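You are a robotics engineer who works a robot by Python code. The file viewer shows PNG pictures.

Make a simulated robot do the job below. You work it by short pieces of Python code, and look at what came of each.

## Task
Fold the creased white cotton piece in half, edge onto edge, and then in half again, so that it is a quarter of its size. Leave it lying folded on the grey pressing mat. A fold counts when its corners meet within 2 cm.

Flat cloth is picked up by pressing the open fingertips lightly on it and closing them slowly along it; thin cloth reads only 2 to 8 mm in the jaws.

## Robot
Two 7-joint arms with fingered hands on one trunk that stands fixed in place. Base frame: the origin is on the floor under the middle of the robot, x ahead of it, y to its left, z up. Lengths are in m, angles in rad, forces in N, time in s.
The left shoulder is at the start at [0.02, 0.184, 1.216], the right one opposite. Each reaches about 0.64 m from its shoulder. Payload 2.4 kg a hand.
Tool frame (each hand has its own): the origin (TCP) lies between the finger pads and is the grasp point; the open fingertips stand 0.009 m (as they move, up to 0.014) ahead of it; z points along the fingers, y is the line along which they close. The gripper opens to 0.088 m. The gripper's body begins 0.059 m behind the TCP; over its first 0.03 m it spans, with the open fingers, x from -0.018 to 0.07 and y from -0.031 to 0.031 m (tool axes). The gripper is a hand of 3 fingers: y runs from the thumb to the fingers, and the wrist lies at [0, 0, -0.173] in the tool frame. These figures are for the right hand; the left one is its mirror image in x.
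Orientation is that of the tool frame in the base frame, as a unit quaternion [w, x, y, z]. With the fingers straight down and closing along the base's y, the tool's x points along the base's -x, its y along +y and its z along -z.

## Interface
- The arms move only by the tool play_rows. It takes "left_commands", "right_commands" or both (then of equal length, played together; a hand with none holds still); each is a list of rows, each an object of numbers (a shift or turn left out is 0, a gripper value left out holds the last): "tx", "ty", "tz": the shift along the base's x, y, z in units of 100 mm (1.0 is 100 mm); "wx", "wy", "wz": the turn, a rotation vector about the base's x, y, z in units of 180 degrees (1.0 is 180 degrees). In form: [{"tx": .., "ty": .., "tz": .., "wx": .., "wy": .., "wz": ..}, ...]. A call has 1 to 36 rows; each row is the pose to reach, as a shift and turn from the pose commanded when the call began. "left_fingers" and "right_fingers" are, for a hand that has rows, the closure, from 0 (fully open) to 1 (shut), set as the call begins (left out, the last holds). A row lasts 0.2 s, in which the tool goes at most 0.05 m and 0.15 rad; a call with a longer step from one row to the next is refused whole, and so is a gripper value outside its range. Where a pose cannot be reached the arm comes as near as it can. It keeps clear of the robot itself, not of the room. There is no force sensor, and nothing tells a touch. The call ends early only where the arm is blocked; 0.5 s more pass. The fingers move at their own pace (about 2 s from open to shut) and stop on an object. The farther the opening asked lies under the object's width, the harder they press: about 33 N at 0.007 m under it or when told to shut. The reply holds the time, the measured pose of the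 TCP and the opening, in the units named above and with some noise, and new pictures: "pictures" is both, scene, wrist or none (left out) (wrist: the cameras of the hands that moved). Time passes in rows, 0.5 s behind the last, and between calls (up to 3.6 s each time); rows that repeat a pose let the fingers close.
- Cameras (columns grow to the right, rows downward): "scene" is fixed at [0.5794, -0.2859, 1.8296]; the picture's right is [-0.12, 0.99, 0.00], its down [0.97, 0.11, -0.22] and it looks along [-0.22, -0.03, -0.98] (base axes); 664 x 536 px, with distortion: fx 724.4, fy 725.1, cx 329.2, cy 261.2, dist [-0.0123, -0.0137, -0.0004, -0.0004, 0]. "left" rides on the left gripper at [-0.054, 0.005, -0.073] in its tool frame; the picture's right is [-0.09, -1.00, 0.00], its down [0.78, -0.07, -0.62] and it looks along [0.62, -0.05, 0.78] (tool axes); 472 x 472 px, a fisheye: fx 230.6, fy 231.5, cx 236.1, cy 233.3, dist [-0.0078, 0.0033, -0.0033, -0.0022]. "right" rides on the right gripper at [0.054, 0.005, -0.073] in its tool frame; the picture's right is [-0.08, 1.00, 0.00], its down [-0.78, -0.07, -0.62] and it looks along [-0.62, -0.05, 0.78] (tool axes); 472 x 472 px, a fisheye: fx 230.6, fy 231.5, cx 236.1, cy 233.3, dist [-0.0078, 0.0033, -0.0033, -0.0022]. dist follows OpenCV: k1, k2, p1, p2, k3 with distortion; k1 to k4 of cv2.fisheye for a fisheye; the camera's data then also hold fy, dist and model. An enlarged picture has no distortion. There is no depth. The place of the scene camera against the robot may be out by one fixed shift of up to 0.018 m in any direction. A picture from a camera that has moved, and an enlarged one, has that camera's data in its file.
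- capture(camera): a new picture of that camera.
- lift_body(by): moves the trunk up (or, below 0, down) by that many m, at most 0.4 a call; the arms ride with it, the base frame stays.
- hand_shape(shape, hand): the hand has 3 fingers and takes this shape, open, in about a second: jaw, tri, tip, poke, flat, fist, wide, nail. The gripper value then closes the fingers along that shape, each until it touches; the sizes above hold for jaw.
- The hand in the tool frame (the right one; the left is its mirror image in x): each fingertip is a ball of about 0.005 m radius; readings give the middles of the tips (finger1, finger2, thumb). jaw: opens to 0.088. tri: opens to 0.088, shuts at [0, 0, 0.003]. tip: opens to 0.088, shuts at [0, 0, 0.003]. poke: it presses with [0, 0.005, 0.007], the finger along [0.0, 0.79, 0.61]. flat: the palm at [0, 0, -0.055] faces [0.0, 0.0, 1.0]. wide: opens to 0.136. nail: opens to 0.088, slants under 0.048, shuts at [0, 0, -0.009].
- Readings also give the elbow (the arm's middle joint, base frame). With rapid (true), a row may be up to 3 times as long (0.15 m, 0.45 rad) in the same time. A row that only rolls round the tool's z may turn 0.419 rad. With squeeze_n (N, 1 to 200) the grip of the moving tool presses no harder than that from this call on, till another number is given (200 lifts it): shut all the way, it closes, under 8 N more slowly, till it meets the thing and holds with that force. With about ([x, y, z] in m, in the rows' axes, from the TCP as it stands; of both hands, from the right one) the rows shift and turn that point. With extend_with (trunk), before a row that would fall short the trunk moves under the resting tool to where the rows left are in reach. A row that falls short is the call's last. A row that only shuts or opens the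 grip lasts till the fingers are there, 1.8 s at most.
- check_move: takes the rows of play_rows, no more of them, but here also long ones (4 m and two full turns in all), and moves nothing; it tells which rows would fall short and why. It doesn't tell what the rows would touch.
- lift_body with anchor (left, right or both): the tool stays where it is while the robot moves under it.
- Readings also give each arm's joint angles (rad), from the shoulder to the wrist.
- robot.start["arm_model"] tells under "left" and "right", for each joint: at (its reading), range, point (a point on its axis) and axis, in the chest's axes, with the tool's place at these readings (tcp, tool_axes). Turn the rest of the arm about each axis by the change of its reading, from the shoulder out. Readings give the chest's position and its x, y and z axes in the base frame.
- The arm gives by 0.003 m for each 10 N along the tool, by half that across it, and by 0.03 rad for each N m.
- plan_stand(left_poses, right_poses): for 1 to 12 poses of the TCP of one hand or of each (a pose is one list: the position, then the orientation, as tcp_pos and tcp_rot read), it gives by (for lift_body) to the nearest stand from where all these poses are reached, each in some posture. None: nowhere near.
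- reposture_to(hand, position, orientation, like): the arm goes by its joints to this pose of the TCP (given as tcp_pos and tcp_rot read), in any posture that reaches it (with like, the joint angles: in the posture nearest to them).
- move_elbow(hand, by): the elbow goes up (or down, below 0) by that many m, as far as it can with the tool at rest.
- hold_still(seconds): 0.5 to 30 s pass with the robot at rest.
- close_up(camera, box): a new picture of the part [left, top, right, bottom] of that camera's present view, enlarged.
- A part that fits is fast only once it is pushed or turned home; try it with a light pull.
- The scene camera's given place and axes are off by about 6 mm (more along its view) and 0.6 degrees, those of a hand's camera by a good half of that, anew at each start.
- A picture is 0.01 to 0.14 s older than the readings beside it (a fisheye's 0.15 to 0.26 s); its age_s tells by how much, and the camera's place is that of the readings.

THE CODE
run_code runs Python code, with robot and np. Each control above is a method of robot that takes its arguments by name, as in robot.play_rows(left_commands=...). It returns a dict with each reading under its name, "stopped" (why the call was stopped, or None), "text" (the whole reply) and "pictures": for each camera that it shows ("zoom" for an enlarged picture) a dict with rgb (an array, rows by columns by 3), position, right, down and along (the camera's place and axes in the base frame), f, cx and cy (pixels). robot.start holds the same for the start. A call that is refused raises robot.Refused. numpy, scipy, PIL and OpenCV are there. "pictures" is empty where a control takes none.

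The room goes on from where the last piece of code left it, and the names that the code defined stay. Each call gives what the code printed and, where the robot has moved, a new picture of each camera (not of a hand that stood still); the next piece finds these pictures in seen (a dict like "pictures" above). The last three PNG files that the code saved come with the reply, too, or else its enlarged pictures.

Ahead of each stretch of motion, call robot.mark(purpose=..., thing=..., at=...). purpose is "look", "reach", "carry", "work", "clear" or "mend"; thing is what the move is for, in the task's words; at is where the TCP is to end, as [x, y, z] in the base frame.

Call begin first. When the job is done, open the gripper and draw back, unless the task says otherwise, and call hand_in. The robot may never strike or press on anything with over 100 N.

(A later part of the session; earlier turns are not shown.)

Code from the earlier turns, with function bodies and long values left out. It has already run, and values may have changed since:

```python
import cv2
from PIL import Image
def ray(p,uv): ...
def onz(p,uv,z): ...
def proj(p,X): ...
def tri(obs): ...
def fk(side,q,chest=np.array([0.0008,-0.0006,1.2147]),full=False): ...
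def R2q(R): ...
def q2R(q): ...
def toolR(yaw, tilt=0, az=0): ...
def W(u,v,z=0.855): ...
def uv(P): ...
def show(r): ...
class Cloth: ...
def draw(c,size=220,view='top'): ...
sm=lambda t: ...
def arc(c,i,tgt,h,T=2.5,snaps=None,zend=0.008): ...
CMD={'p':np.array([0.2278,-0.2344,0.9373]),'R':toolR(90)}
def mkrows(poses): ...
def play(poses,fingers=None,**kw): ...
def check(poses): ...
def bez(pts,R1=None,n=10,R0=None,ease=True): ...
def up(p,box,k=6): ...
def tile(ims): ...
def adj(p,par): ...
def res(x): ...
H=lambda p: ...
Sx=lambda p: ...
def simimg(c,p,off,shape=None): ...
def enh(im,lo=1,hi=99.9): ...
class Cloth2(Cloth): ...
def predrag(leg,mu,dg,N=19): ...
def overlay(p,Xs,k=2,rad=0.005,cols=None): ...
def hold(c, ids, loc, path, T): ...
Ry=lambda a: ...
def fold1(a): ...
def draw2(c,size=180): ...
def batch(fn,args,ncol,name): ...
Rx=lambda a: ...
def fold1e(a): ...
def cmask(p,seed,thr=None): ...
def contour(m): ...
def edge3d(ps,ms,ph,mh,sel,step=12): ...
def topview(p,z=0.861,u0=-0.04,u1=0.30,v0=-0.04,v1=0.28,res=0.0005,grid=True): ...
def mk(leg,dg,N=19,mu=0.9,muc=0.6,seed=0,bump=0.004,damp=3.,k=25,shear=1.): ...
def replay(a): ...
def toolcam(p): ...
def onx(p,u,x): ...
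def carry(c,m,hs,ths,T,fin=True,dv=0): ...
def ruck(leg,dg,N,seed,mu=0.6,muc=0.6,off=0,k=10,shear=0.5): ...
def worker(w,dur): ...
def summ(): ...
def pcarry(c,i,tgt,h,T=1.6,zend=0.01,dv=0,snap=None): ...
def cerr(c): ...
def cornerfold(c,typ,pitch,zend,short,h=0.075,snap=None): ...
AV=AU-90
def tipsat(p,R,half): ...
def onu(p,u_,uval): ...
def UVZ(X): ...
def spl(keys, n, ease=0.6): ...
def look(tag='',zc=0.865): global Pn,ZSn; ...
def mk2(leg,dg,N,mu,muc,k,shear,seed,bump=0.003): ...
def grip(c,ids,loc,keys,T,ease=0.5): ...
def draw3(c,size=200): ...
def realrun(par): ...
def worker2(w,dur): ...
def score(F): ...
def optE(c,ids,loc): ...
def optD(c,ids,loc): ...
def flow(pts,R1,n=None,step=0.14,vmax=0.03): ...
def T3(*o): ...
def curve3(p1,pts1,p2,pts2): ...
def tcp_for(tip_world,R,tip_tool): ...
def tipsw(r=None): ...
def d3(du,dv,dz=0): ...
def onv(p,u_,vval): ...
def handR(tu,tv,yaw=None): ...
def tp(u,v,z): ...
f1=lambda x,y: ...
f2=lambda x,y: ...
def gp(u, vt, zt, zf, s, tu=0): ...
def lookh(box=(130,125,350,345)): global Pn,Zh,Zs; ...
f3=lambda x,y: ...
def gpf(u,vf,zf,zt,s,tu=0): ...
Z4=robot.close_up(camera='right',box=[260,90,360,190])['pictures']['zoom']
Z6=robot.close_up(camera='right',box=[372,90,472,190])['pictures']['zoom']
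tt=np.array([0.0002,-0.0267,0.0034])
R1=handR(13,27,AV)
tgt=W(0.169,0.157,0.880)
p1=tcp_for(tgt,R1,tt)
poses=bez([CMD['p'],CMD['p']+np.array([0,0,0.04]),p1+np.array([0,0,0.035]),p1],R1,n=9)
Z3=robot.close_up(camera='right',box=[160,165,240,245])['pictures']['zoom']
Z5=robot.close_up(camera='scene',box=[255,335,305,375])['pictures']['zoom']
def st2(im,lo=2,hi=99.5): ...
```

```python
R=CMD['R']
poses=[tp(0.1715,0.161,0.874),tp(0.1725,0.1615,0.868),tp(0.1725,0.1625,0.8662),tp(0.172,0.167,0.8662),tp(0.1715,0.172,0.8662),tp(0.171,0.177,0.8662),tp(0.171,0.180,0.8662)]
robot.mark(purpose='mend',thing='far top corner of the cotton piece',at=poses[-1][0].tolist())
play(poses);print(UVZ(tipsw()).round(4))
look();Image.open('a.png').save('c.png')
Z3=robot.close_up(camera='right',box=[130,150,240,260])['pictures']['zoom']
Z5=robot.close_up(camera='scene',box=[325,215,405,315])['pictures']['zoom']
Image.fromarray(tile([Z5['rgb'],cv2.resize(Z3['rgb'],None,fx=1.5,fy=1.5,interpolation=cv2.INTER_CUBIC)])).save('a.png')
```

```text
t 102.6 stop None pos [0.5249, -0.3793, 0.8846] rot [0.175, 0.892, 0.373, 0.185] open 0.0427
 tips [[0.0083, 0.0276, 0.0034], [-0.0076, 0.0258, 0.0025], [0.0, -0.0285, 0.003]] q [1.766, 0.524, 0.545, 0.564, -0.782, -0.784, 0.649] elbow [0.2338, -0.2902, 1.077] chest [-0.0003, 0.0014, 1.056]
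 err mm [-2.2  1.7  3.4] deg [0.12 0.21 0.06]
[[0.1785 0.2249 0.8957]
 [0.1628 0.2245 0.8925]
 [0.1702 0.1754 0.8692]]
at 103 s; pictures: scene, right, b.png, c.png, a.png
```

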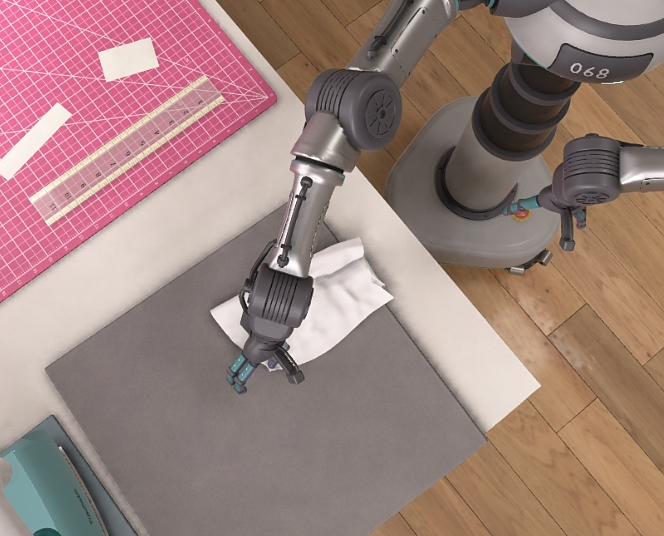

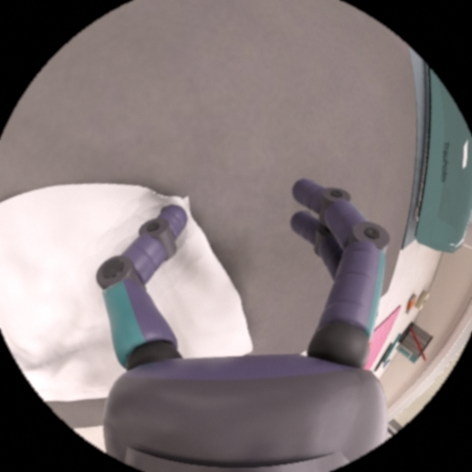

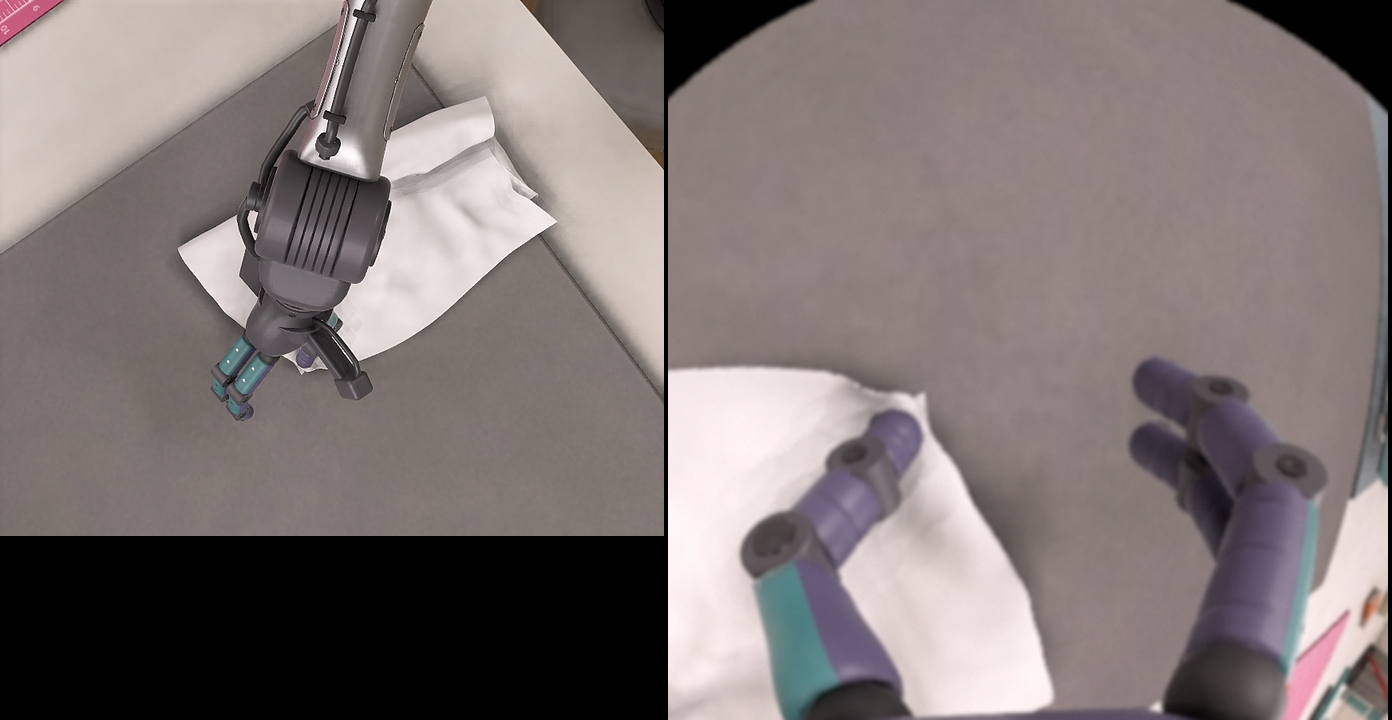

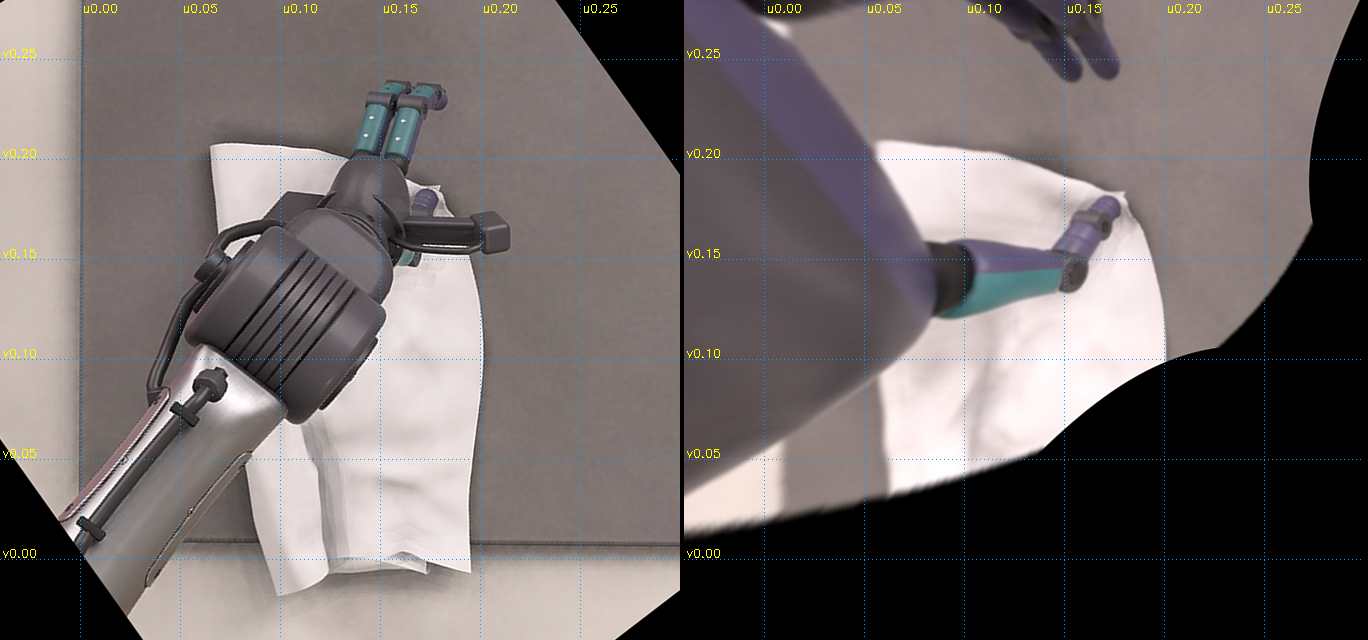

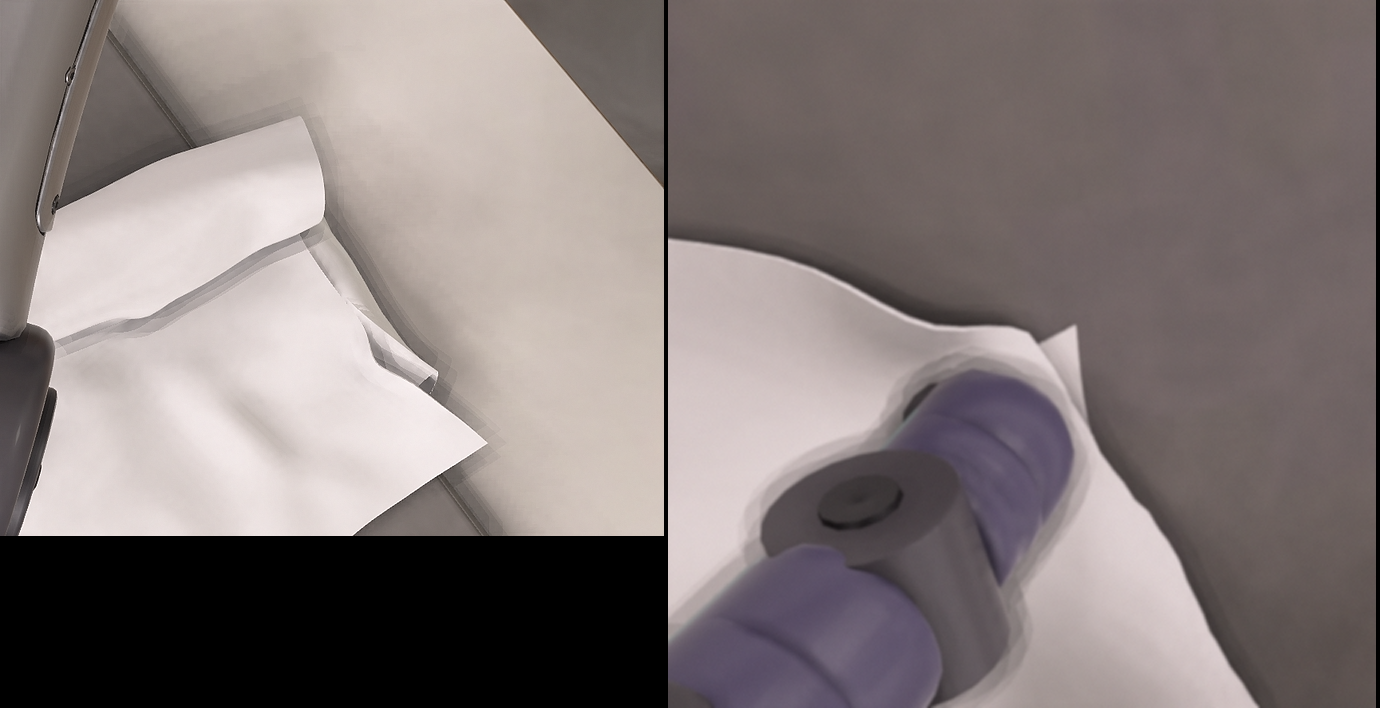

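```python
R1=toolR(AV,14,AV)
mid=W(0.163,0.008,0.892)
p1=mid-R1@np.array([0,0,0.003])
st=CMD['p']+np.array([0,0,0.009])
poses=[(CMD['p']+d3(0,-0.002,0.004),CMD['R']),(st+d3(0,-0.002,0),CMD['R'])]+bez([st+d3(0,-0.002,0),st+np.array([0,0,0.05]),p1+np.array([0,0,0.05]),p1],R1,n=10)
check(poses)
robot.mark(purpose='reach',thing='near end of the folded cotton piece',at=poses[-1][0].tolist())
play(poses[:5])
play(poses[5:],fingers=0.64);print(UVZ(tipsw()).round(4))
look()
```

```text
every row is in reach
right fingertips at the last pose, as now bent (base frame): [[0.413, -0.256, 0.898], [0.4, -0.266, 0.898], [0.372, -0.222, 0.885]]
t 103.9 stop None pos [0.5027, -0.3581, 0.9195] rot [0.162, 0.903, 0.37, 0.15] open 0.0423
 tips [[0.0083, 0.0276, 0.0034], [-0.0076, 0.0258, 0.0025], [-0.0004, -0.0268, 0.0029]] q [2.019, 0.532, 0.415, 0.867, -0.848, -0.84, 0.834] elbow [0.2186, -0.2988, 1.1275] chest [0.0002, -0.0001, 1.0564]
 err mm [-1.3 -0.8 -0.2] deg [-0.12 -0.06  0.03]
t 105.8 stop None pos [0.3889, -0.2424, 0.8943] rot [0.114, 0.927, 0.355, 0.045] open 0.0317
 tips [[0.0086, 0.0204, 0.0026], [-0.0077, 0.0212, 0.0031], [-0.0002, -0.0217, 0.0029]] q [2.372, 0.38, 0.264, 1.714, -0.993, -0.757, 1.497] elbow [0.1971, -0.2684, 1.1994] chest [0.0002, -0.0, 1.0563]
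 err mm [-1.9 -1.1 -0.6] deg [ 0.04 -0.16 -0.28]
[[ 0.1693  0.0273  0.8968]
 [ 0.153   0.0281  0.8964]
 [ 0.1607 -0.0135  0.8862]]
at 106 s; pictures: scene, right, a.png, b.png
```

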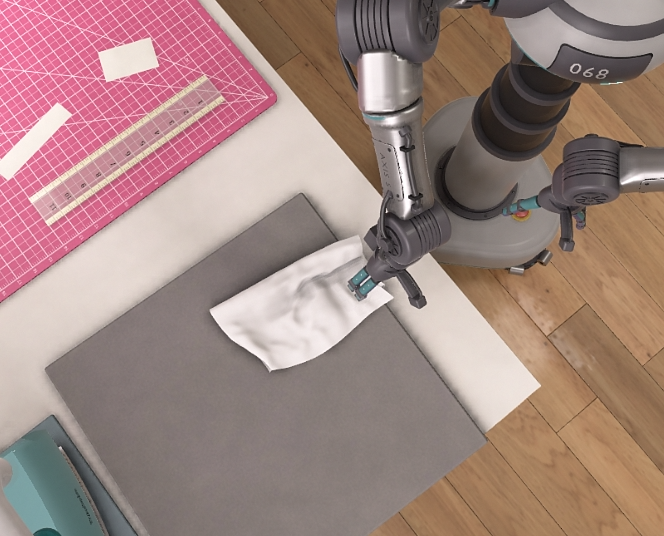

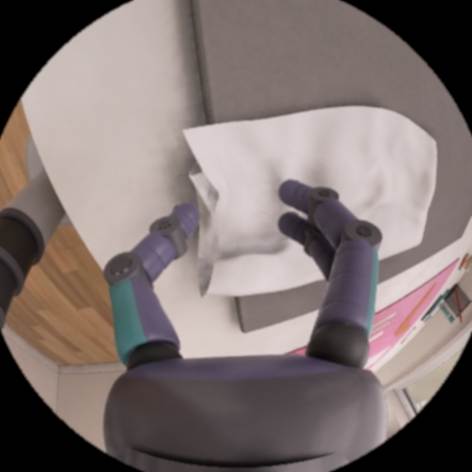

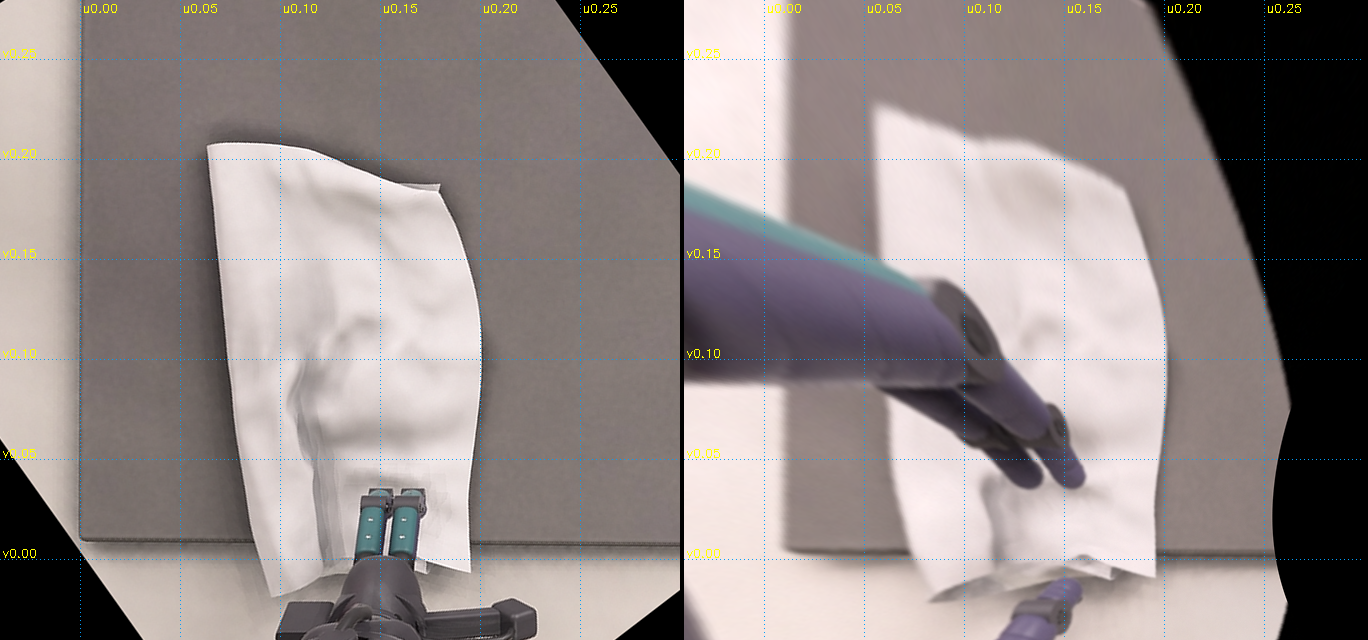

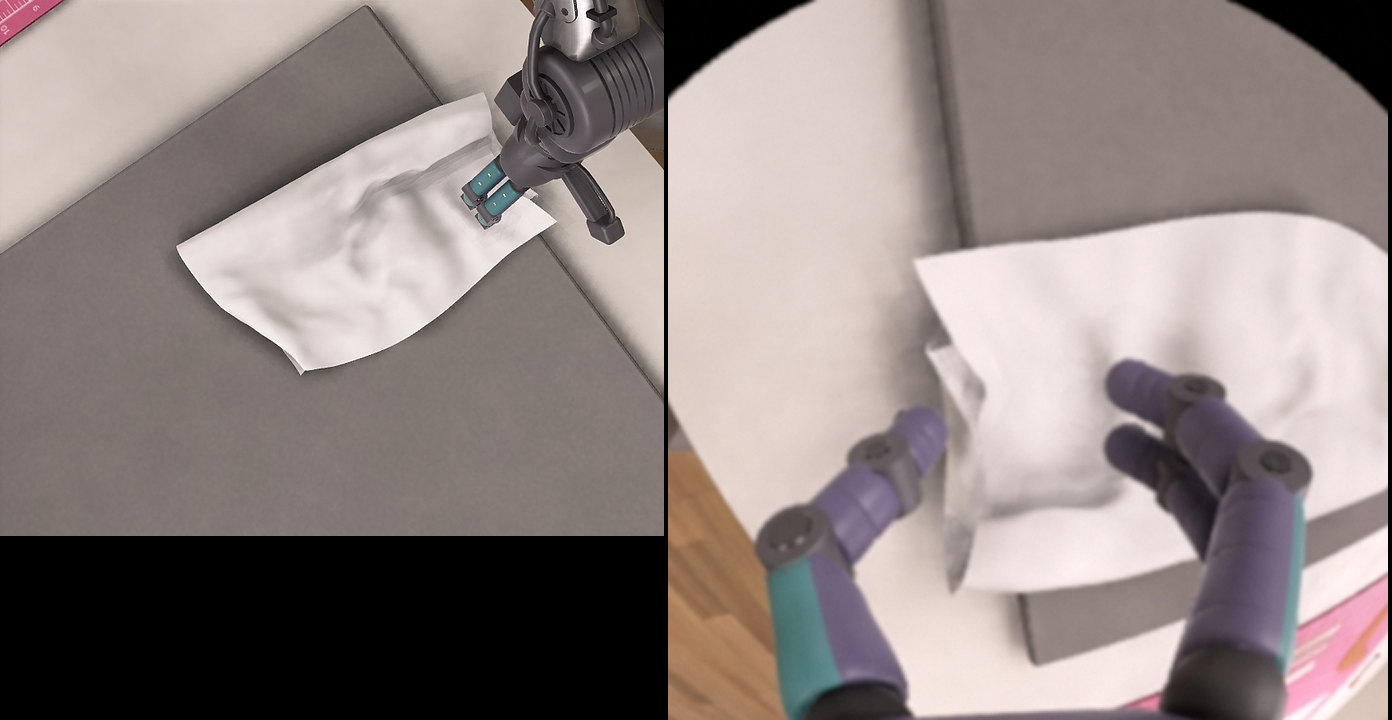

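```python
Z1=robot.close_up(camera='scene',box=[330,222,410,312])['pictures']['zoom']
Z2=robot.close_up(camera='right',box=[150,115,340,305])['pictures']['zoom']
Z6=robot.close_up(camera='scene',box=[245,340,305,390])['pictures']['zoom']
Z7=robot.close_up(camera='right',box=[170,150,245,225])['pictures']['zoom']
Image.fromarray(tile([Z1['rgb'],Z6['rgb']])).save('a.png')
Image.fromarray(cv2.resize(Z2['rgb'],None,fx=2,fy=2,interpolation=cv2.INTER_CUBIC)).save('b.png')
Image.fromarray(cv2.resize(Z7['rgb'],None,fx=1.5,fy=1.5,interpolation=cv2.INTER_CUBIC)).save('c.png')
```

```text
at 106 s; pictures: a.png, b.png, c.png
```

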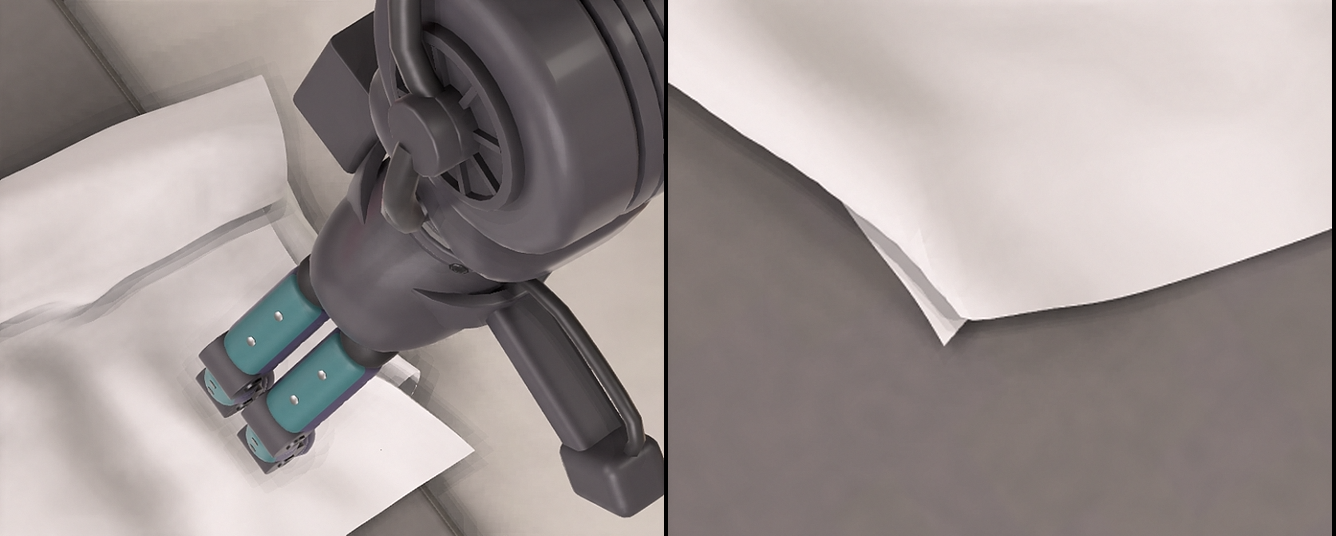

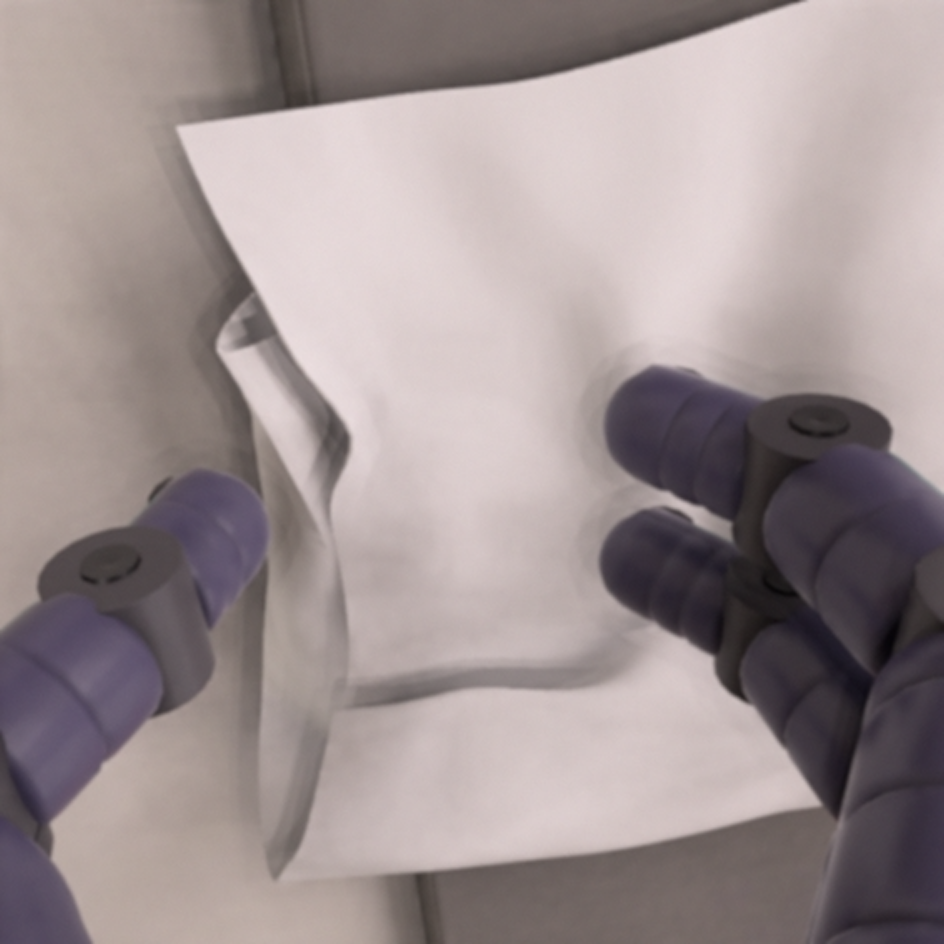

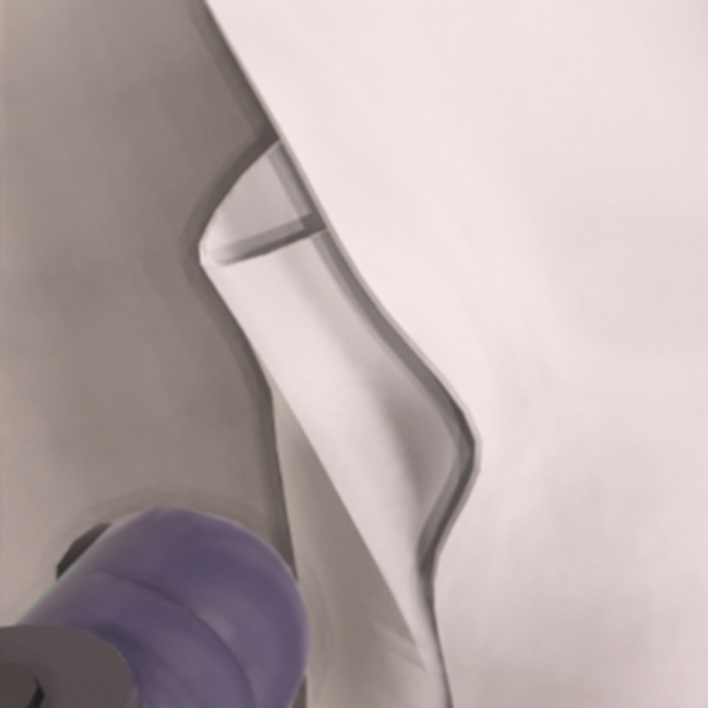

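```python
S1=Sx(Z1);H2=H(Z2);H7=H(Z7);S0=Sx(Z5)
print('A',T3((S1,(475,450)),(H2,f2(177,127))))
print('apex',T3((S1,(420,374)),(H2,f2(217,345))),T3((S1,(420,374)),(H7,f1(201,252))))
print('main in',T3((S1,(403,390)),(H7,f1(327,228))))
print('crease',T3((S1,(262,75)),(H2,f2(280,880))))
print('notch',T3((S0,(372,362)),(H2,f2(352,440))))
for px in [(240,385),(250,420),(262,520),(263,620),(258,720),(262,820)]:
    print(px,[UVZ(onz(H2,f2(*px),z))[0].round(4).tolist() for z in (0.854,0.860)])
print('top hem')
for px in [(260,290),(300,370),(352,440),(330,510),(345,600),(348,690)]:
    print(px,[UVZ(onz(H2,f2(*px),z))[0].round(4).tolist() for z in (0.864,0.870)])
for px in [(315,90),(287,90),(440,910),(420,910)]:
    print(px,UVZ(onz(H2,f2(*px),0.860)).round(4),UVZ(onz(H2,f2(*px),0.852)).round(4))
print('free edge of top layer')
Pn=robot.capture(camera='right')['pictures']['right']
Image.fromarray(tile([ZSn['rgb'],up(Pn,(170,80,450,310),2.5)])).save('a.png')
```

```text
A ([0.1942, -0.0085, 0.8572], [0.6, 0.6])
apex ([0.1729, -0.0087, 0.8621], [1.3, 1.3]) ([0.173, -0.0087, 0.8623], [1.3, 1.3])
main in ([0.1741, -0.0024, 0.8653], [0.9, 0.9])
crease ([0.0981, -0.0176, 0.8782], [1.0, 1.0])
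notch ([0.1612, 0.004, 0.8678], [1.4, 1.4])
(240, 385) [[0.1633, -0.0084, 0.854], [0.1661, -0.0084, 0.86]]
(250, 420) [[0.1584, -0.0081, 0.854], [0.1614, -0.0082, 0.86]]
(262, 520) [[0.1434, -0.0096, 0.854], [0.1472, -0.0095, 0.86]]
(263, 620) [[0.1264, -0.0127, 0.854], [0.1311, -0.0125, 0.86]]
(258, 720) [[0.107, -0.0174, 0.854], [0.1127, -0.0169, 0.86]]
(262, 820) [[0.0835, -0.0213, 0.854], [0.0905, -0.0207, 0.86]]
top hem
(260, 290) [[0.1781, -0.0041, 0.864], [0.1803, -0.0043, 0.87]]
(300, 370) [[0.1683, -0.0014, 0.864], [0.171, -0.0018, 0.87]]
(352, 440) [[0.1582, 0.0033, 0.864], [0.1615, 0.0026, 0.87]]
(330, 510) [[0.1491, -0.0009, 0.864], [0.1529, -0.0013, 0.87]]
(345, 600) [[0.1345, -0.001, 0.864], [0.1391, -0.0015, 0.87]]
(348, 690) [[0.1181, -0.003, 0.864], [0.1237, -0.0033, 0.87]]
(315, 90) [[0.1956 0.0054 0.86  ]] [[0.1941 0.0065 0.852 ]]
(287, 90) [[0.196  0.0027 0.86  ]] [[0.1946 0.0035 0.852 ]]
(440, 910) [[0.0526 0.0066 0.86  ]] [[0.0405 0.0077 0.852 ]]
(420, 910) [[0.0543 0.0027 0.86  ]] [[0.0424 0.0036 0.852 ]]
free edge of top layer
at 106 s; pictures: a.png
```

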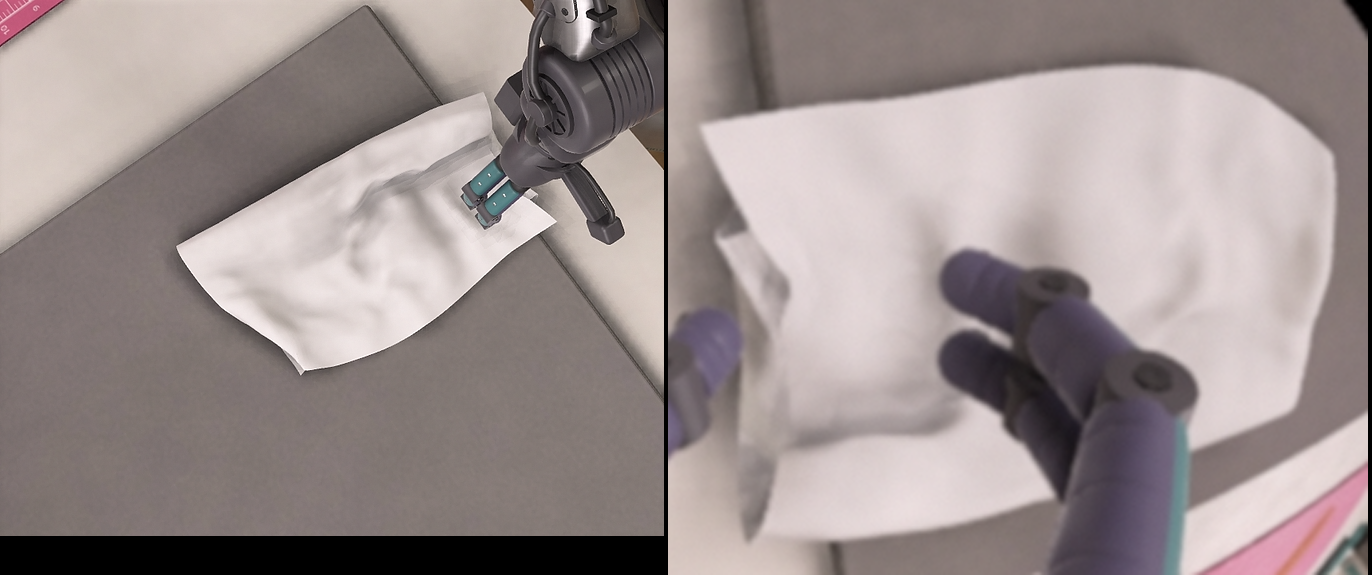

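```python
s=0.038
g0=gpf(0.171,0.0205,0.8668,0.8605,s)
poses=bez([CMD['p'],g0[0]+np.array([0,0,0.018]),g0[0]+np.array([0,0,0.004])],g0[1],n=4)+[g0,gpf(0.167,0.0205,0.8666,0.8600,s),gpf(0.160,0.0205,0.8666,0.8592,s),gpf(0.154,0.0205,0.8666,0.8584,s),gpf(0.151,0.0205,0.8666,0.8578,s)]
for p,R in poses:print(UVZ(tipsat(p,R,s/2))[1:].round(4).tolist())
robot.mark(purpose='reach',thing='near end of the folded cotton piece',at=poses[-1][0].tolist())
play(poses,fingers=0.69);print(UVZ(tipsw()).round(4))
look();Image.open('a.png').save('c.png');lookh((130,125,350,345))
```

```text
[[0.1579, 0.0242, 0.8921], [0.1659, -0.0128, 0.8834]]
[[0.161, 0.0219, 0.8851], [0.169, -0.0152, 0.877]]
[[0.1627, 0.0206, 0.8772], [0.1707, -0.0166, 0.8698]]
[[0.163, 0.0204, 0.8715], [0.171, -0.017, 0.8645]]
[[0.163, 0.0204, 0.8675], [0.171, -0.017, 0.8605]]
[[0.159, 0.0204, 0.8673], [0.167, -0.0169, 0.86]]
[[0.152, 0.0204, 0.8673], [0.16, -0.0168, 0.8592]]
[[0.146, 0.0203, 0.8673], [0.154, -0.0166, 0.8584]]
[[0.143, 0.0203, 0.8673], [0.151, -0.0165, 0.8578]]
t 107.9 stop None pos [0.3766, -0.243, 0.8665] rot [0.119, 0.925, 0.358, 0.046] open 0.0272
 tips [[0.0079, 0.0191, 0.0037], [-0.0078, 0.02, 0.004], [0.0002, -0.0185, 0.003]] q [2.339, 0.335, 0.19, 1.789, -1.051, -0.62, 1.585] elbow [0.2036, -0.2578, 1.1973] chest [0.0001, 0.0003, 1.0563]
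 err mm [-1.2  1.8  1.1] deg [-0.16 -0.14  0.11]
[[ 0.1592  0.0184  0.8678]
 [ 0.1435  0.0194  0.8677]
 [ 0.1515 -0.0182  0.8589]]
at 108 s; pictures: scene, right, b.png, c.png, a.png
```

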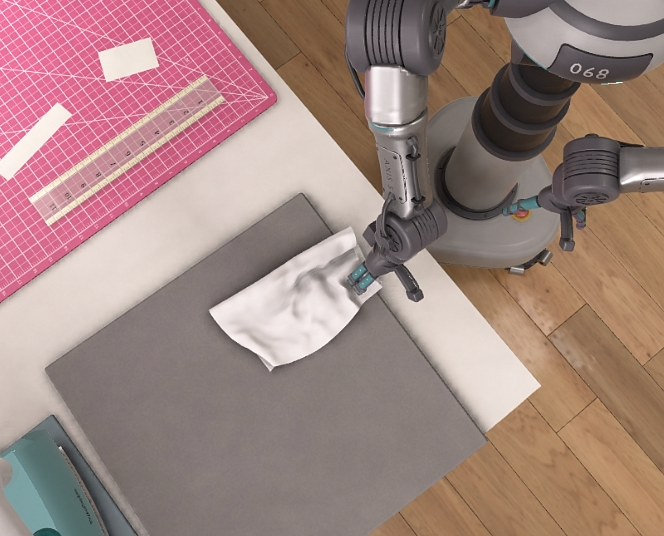

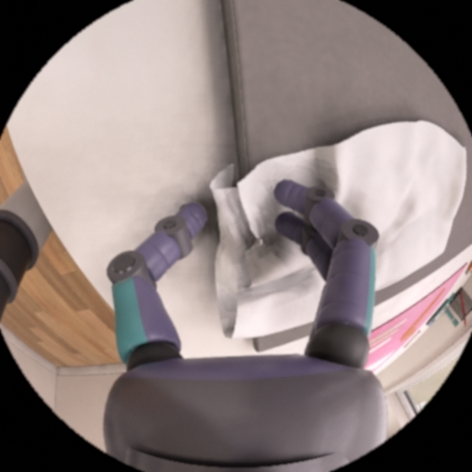

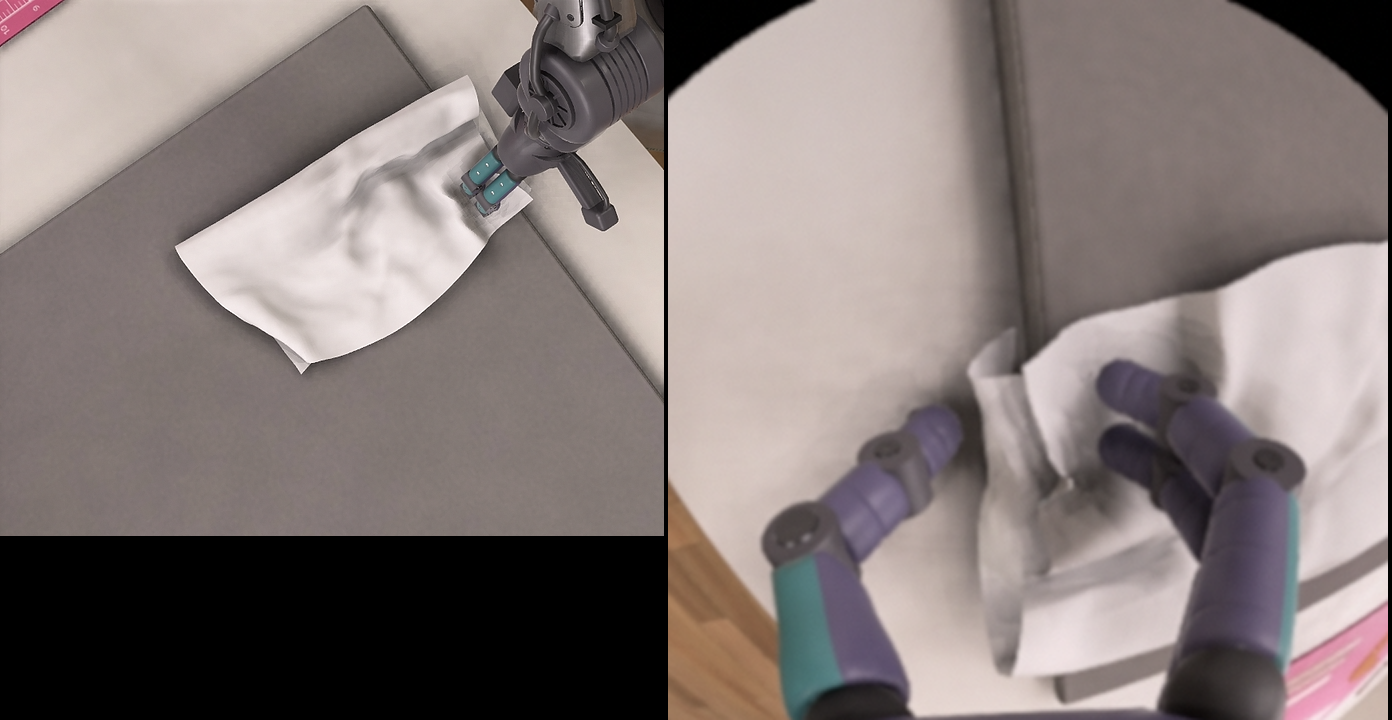

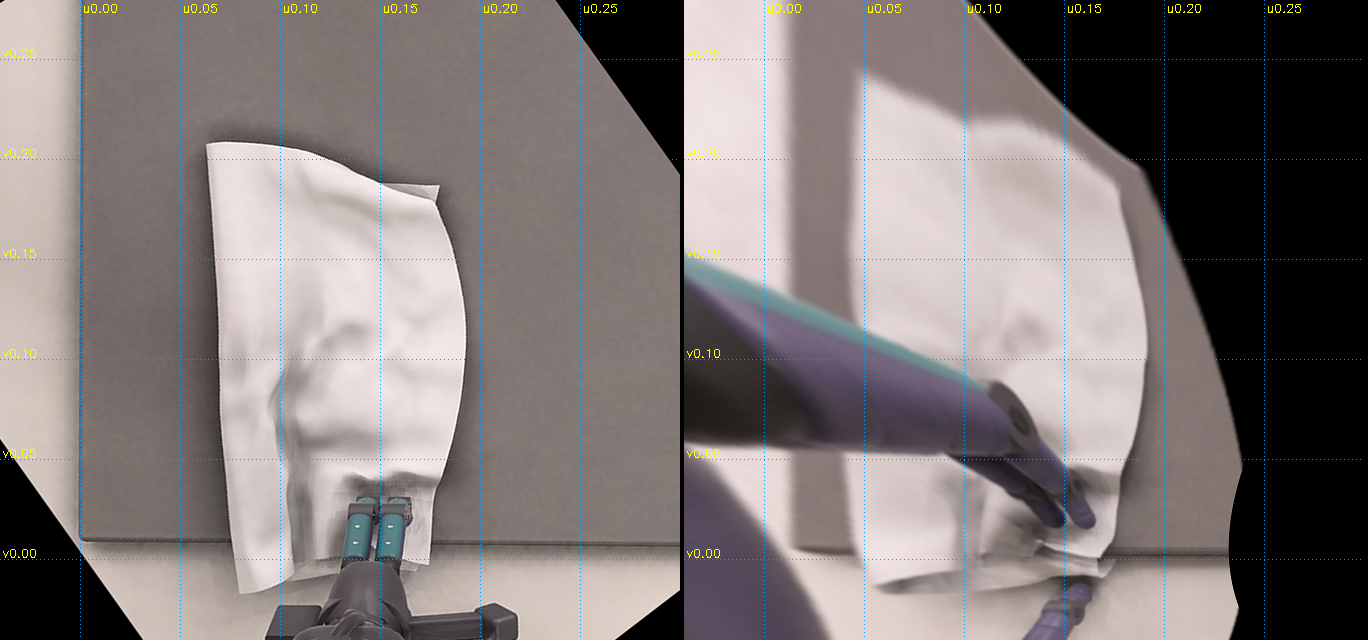

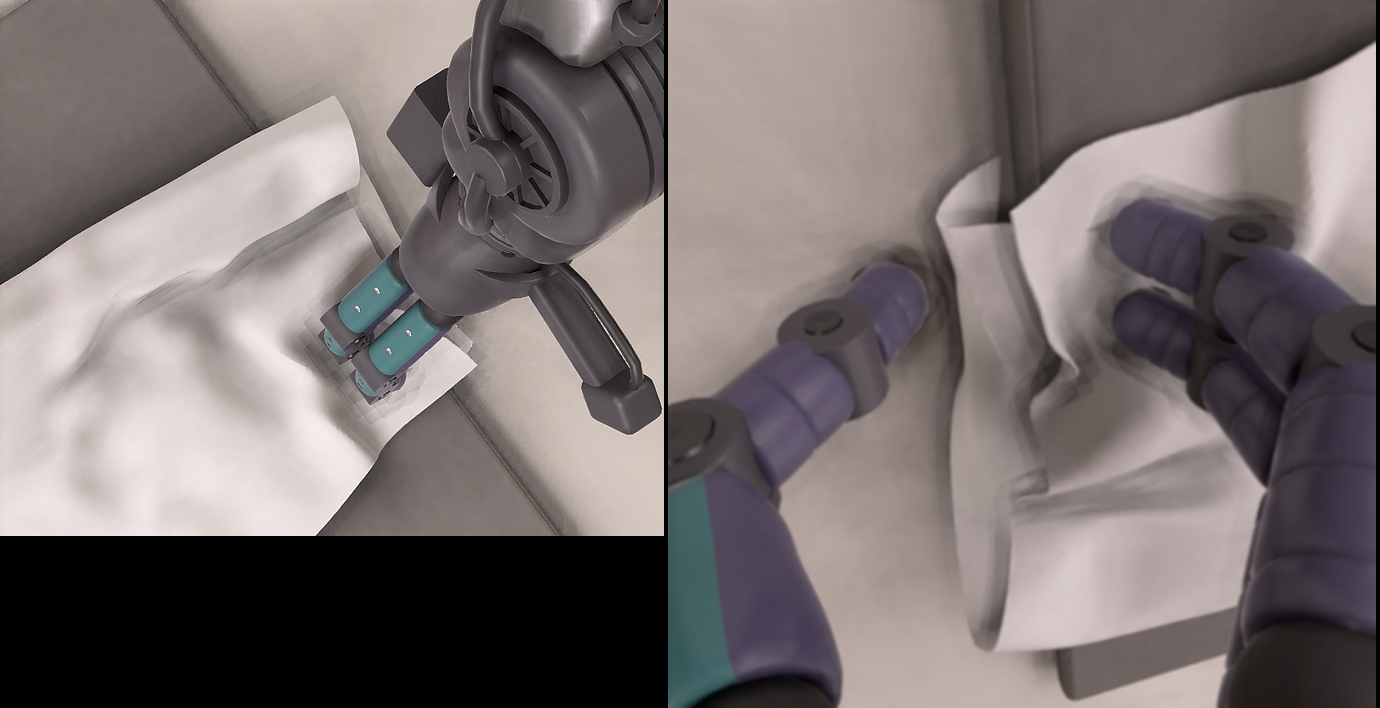

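```python
s=0.038;UG=0.151
k=[gp(UG,-0.0125,0.8576,0.8666,s),gp(UG,-0.0085,0.8590,0.8666,s),gp(UG,-0.0052,0.8625,0.8666,s),gp(UG,-0.003,0.8655,0.8666,s),gp(UG,-0.002,0.8668,0.8666,s)]
for p,R in k:print(UVZ(tipsat(p,R,s/2))[1:].round(4).tolist(),np.degrees(np.arccos(-R[2,2])).round(1))
check(k)
robot.mark(purpose='reach',thing='near end of the folded cotton piece',at=k[-1][0].tolist())
play(k);print(UVZ(tipsw()).round(4))
look();Image.open('a.png').save('c.png');lookh((140,135,340,335))
```

```text
[[0.143, 0.0242, 0.8673], [0.151, -0.0125, 0.8576]] 14.8
[[0.143, 0.0286, 0.8673], [0.151, -0.0085, 0.859]] 12.6
[[0.143, 0.0325, 0.8673], [0.151, -0.0052, 0.8625]] 7.2
[[0.143, 0.035, 0.8673], [0.151, -0.003, 0.8655]] 2.7
[[0.143, 0.036, 0.8673], [0.151, -0.002, 0.8668]] 0.8
every row is in reach
right fingertips at the last pose, as now bent (base frame): [[0.405, -0.265, 0.867], [0.394, -0.277, 0.866], [0.374, -0.242, 0.867]]
t 109.4 stop None pos [0.3866, -0.2561, 0.8709] rot [0.008, 0.932, 0.362, 0.004] open 0.0261
 tips [[0.0084, 0.0183, 0.0032], [-0.0081, 0.0169, 0.0036], [0.0002, -0.0185, 0.003]] q [2.215, 0.541, 0.363, 1.504, -0.82, -0.918, 1.187] elbow [0.2033, -0.2994, 1.1651] chest [-0.0003, 0.0003, 1.0563]
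 err mm [-1.8  0.4  0.9] deg [-0.13 -0.25  0.25]
[[ 0.1584  0.0337  0.868 ]
 [ 0.1419  0.0324  0.8676]
 [ 0.15   -0.003   0.8676]]
at 109 s; pictures: scene, right, b.png, c.png, a.png
```

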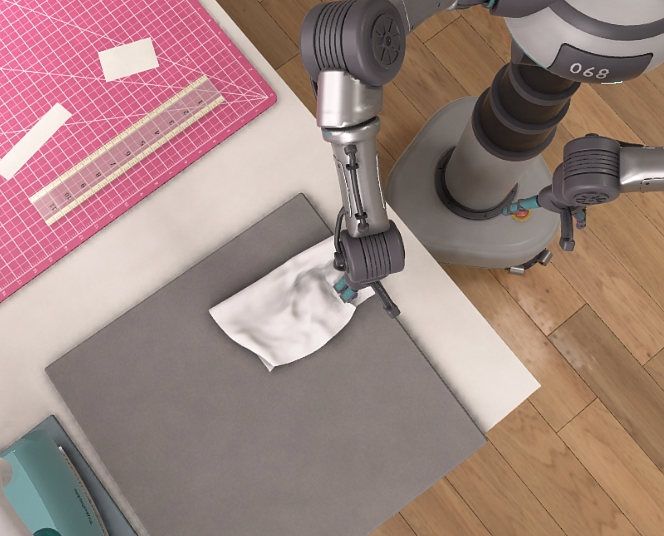

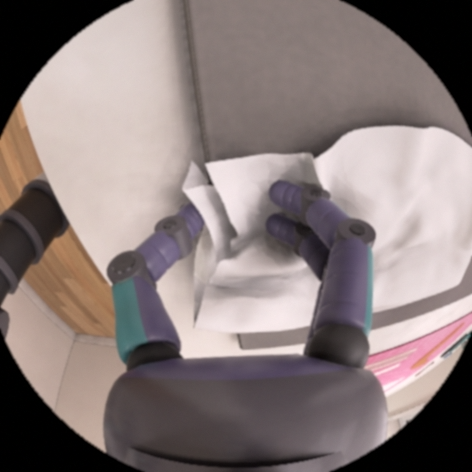

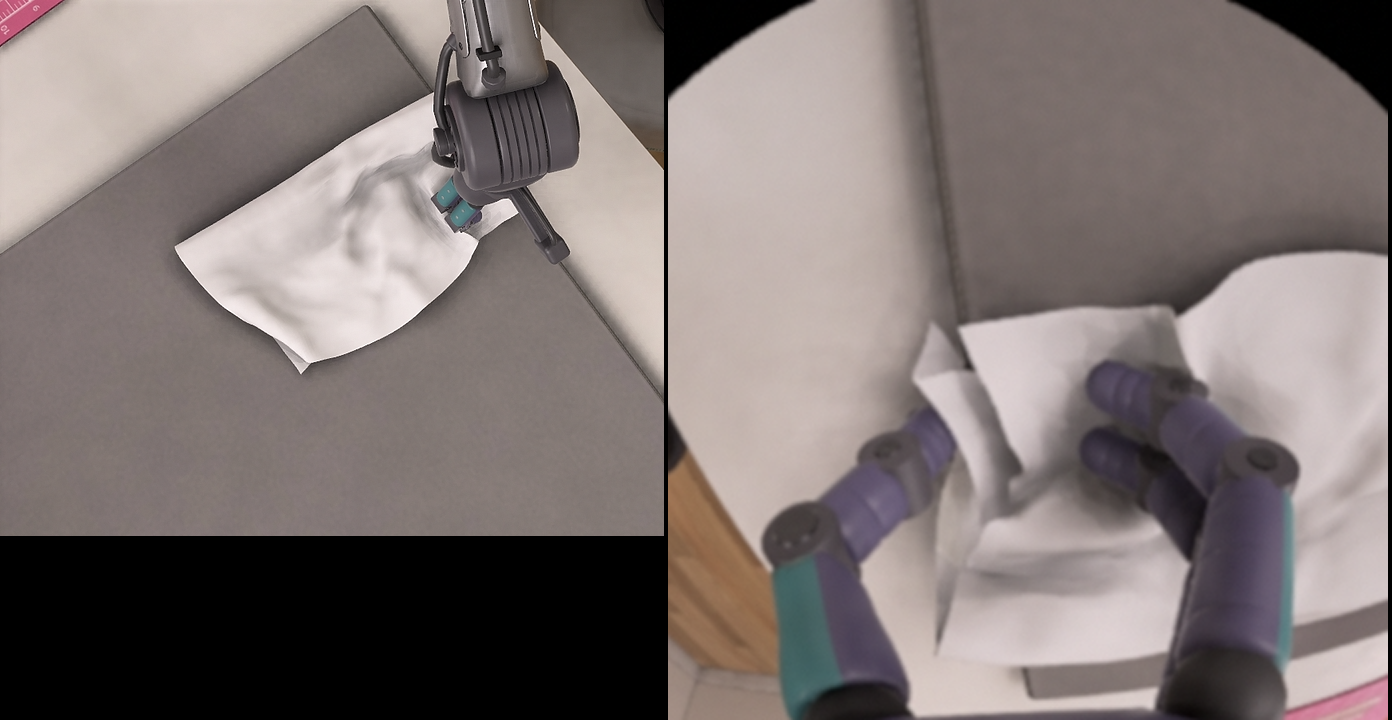

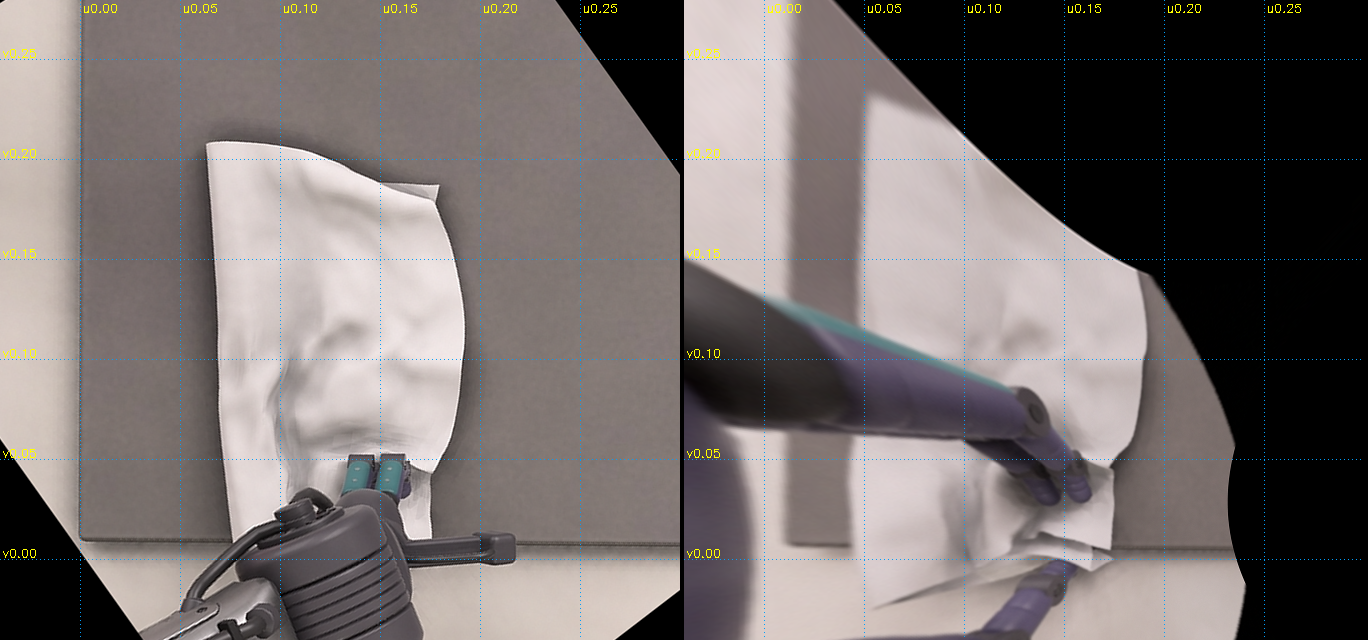

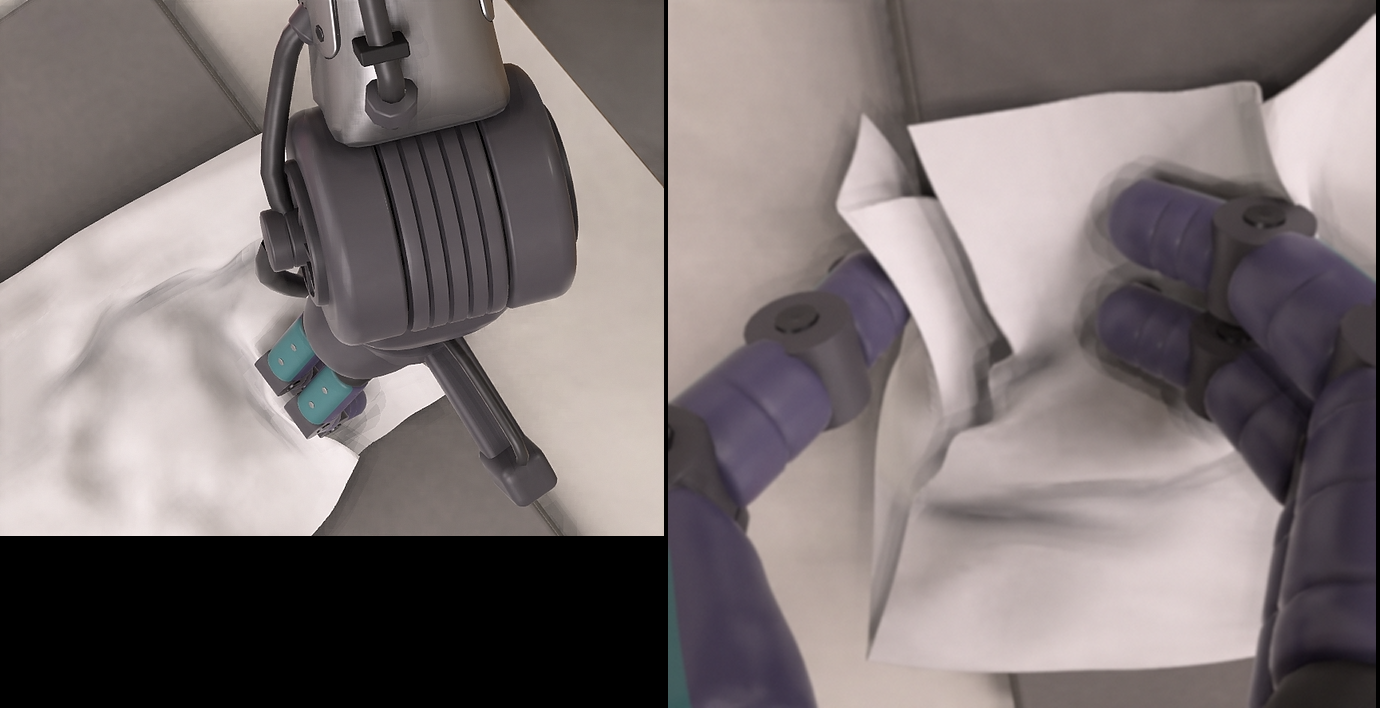

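```python
p0=CMD['p'];R=CMD['R']
k=[(p0+d3(0,0.001,0),R),(p0+d3(0,0.002,0),R),(p0+d3(0,0.002,0.0003),R),(p0+d3(0,0.002,0.0006),R),(p0+d3(0,0.002,0.001),R)]
robot.mark(purpose='reach',thing='near end of the folded cotton piece',at=k[-1][0].tolist())
play(k,fingers=1.0,squeeze_n=15);print(UVZ(tipsw()).round(4))
look();Image.open('a.png').save('c.png');lookh((150,135,330,315))
```

```text
t 110.9 stop None pos [0.3889, -0.2578, 0.8723] rot [0.008, 0.932, 0.362, 0.005] open 0.0015
 tips [[0.0087, 0.0026, 0.003], [-0.0078, 0.0031, 0.0039], [-0.0007, -0.0119, 0.0028]] q [2.215, 0.545, 0.365, 1.492, -0.817, -0.925, 1.176] elbow [0.2018, -0.2997, 1.1625] chest [-0.0, -0.0, 1.0563]
 err mm [-0.9  0.2  1.3] deg [-0.09 -0.36  0.25]
[[0.1592 0.0208 0.8694]
 [0.1427 0.0214 0.8684]
 [0.1497 0.0064 0.8693]]
at 111 s; pictures: scene, right, b.png, c.png, a.png
```

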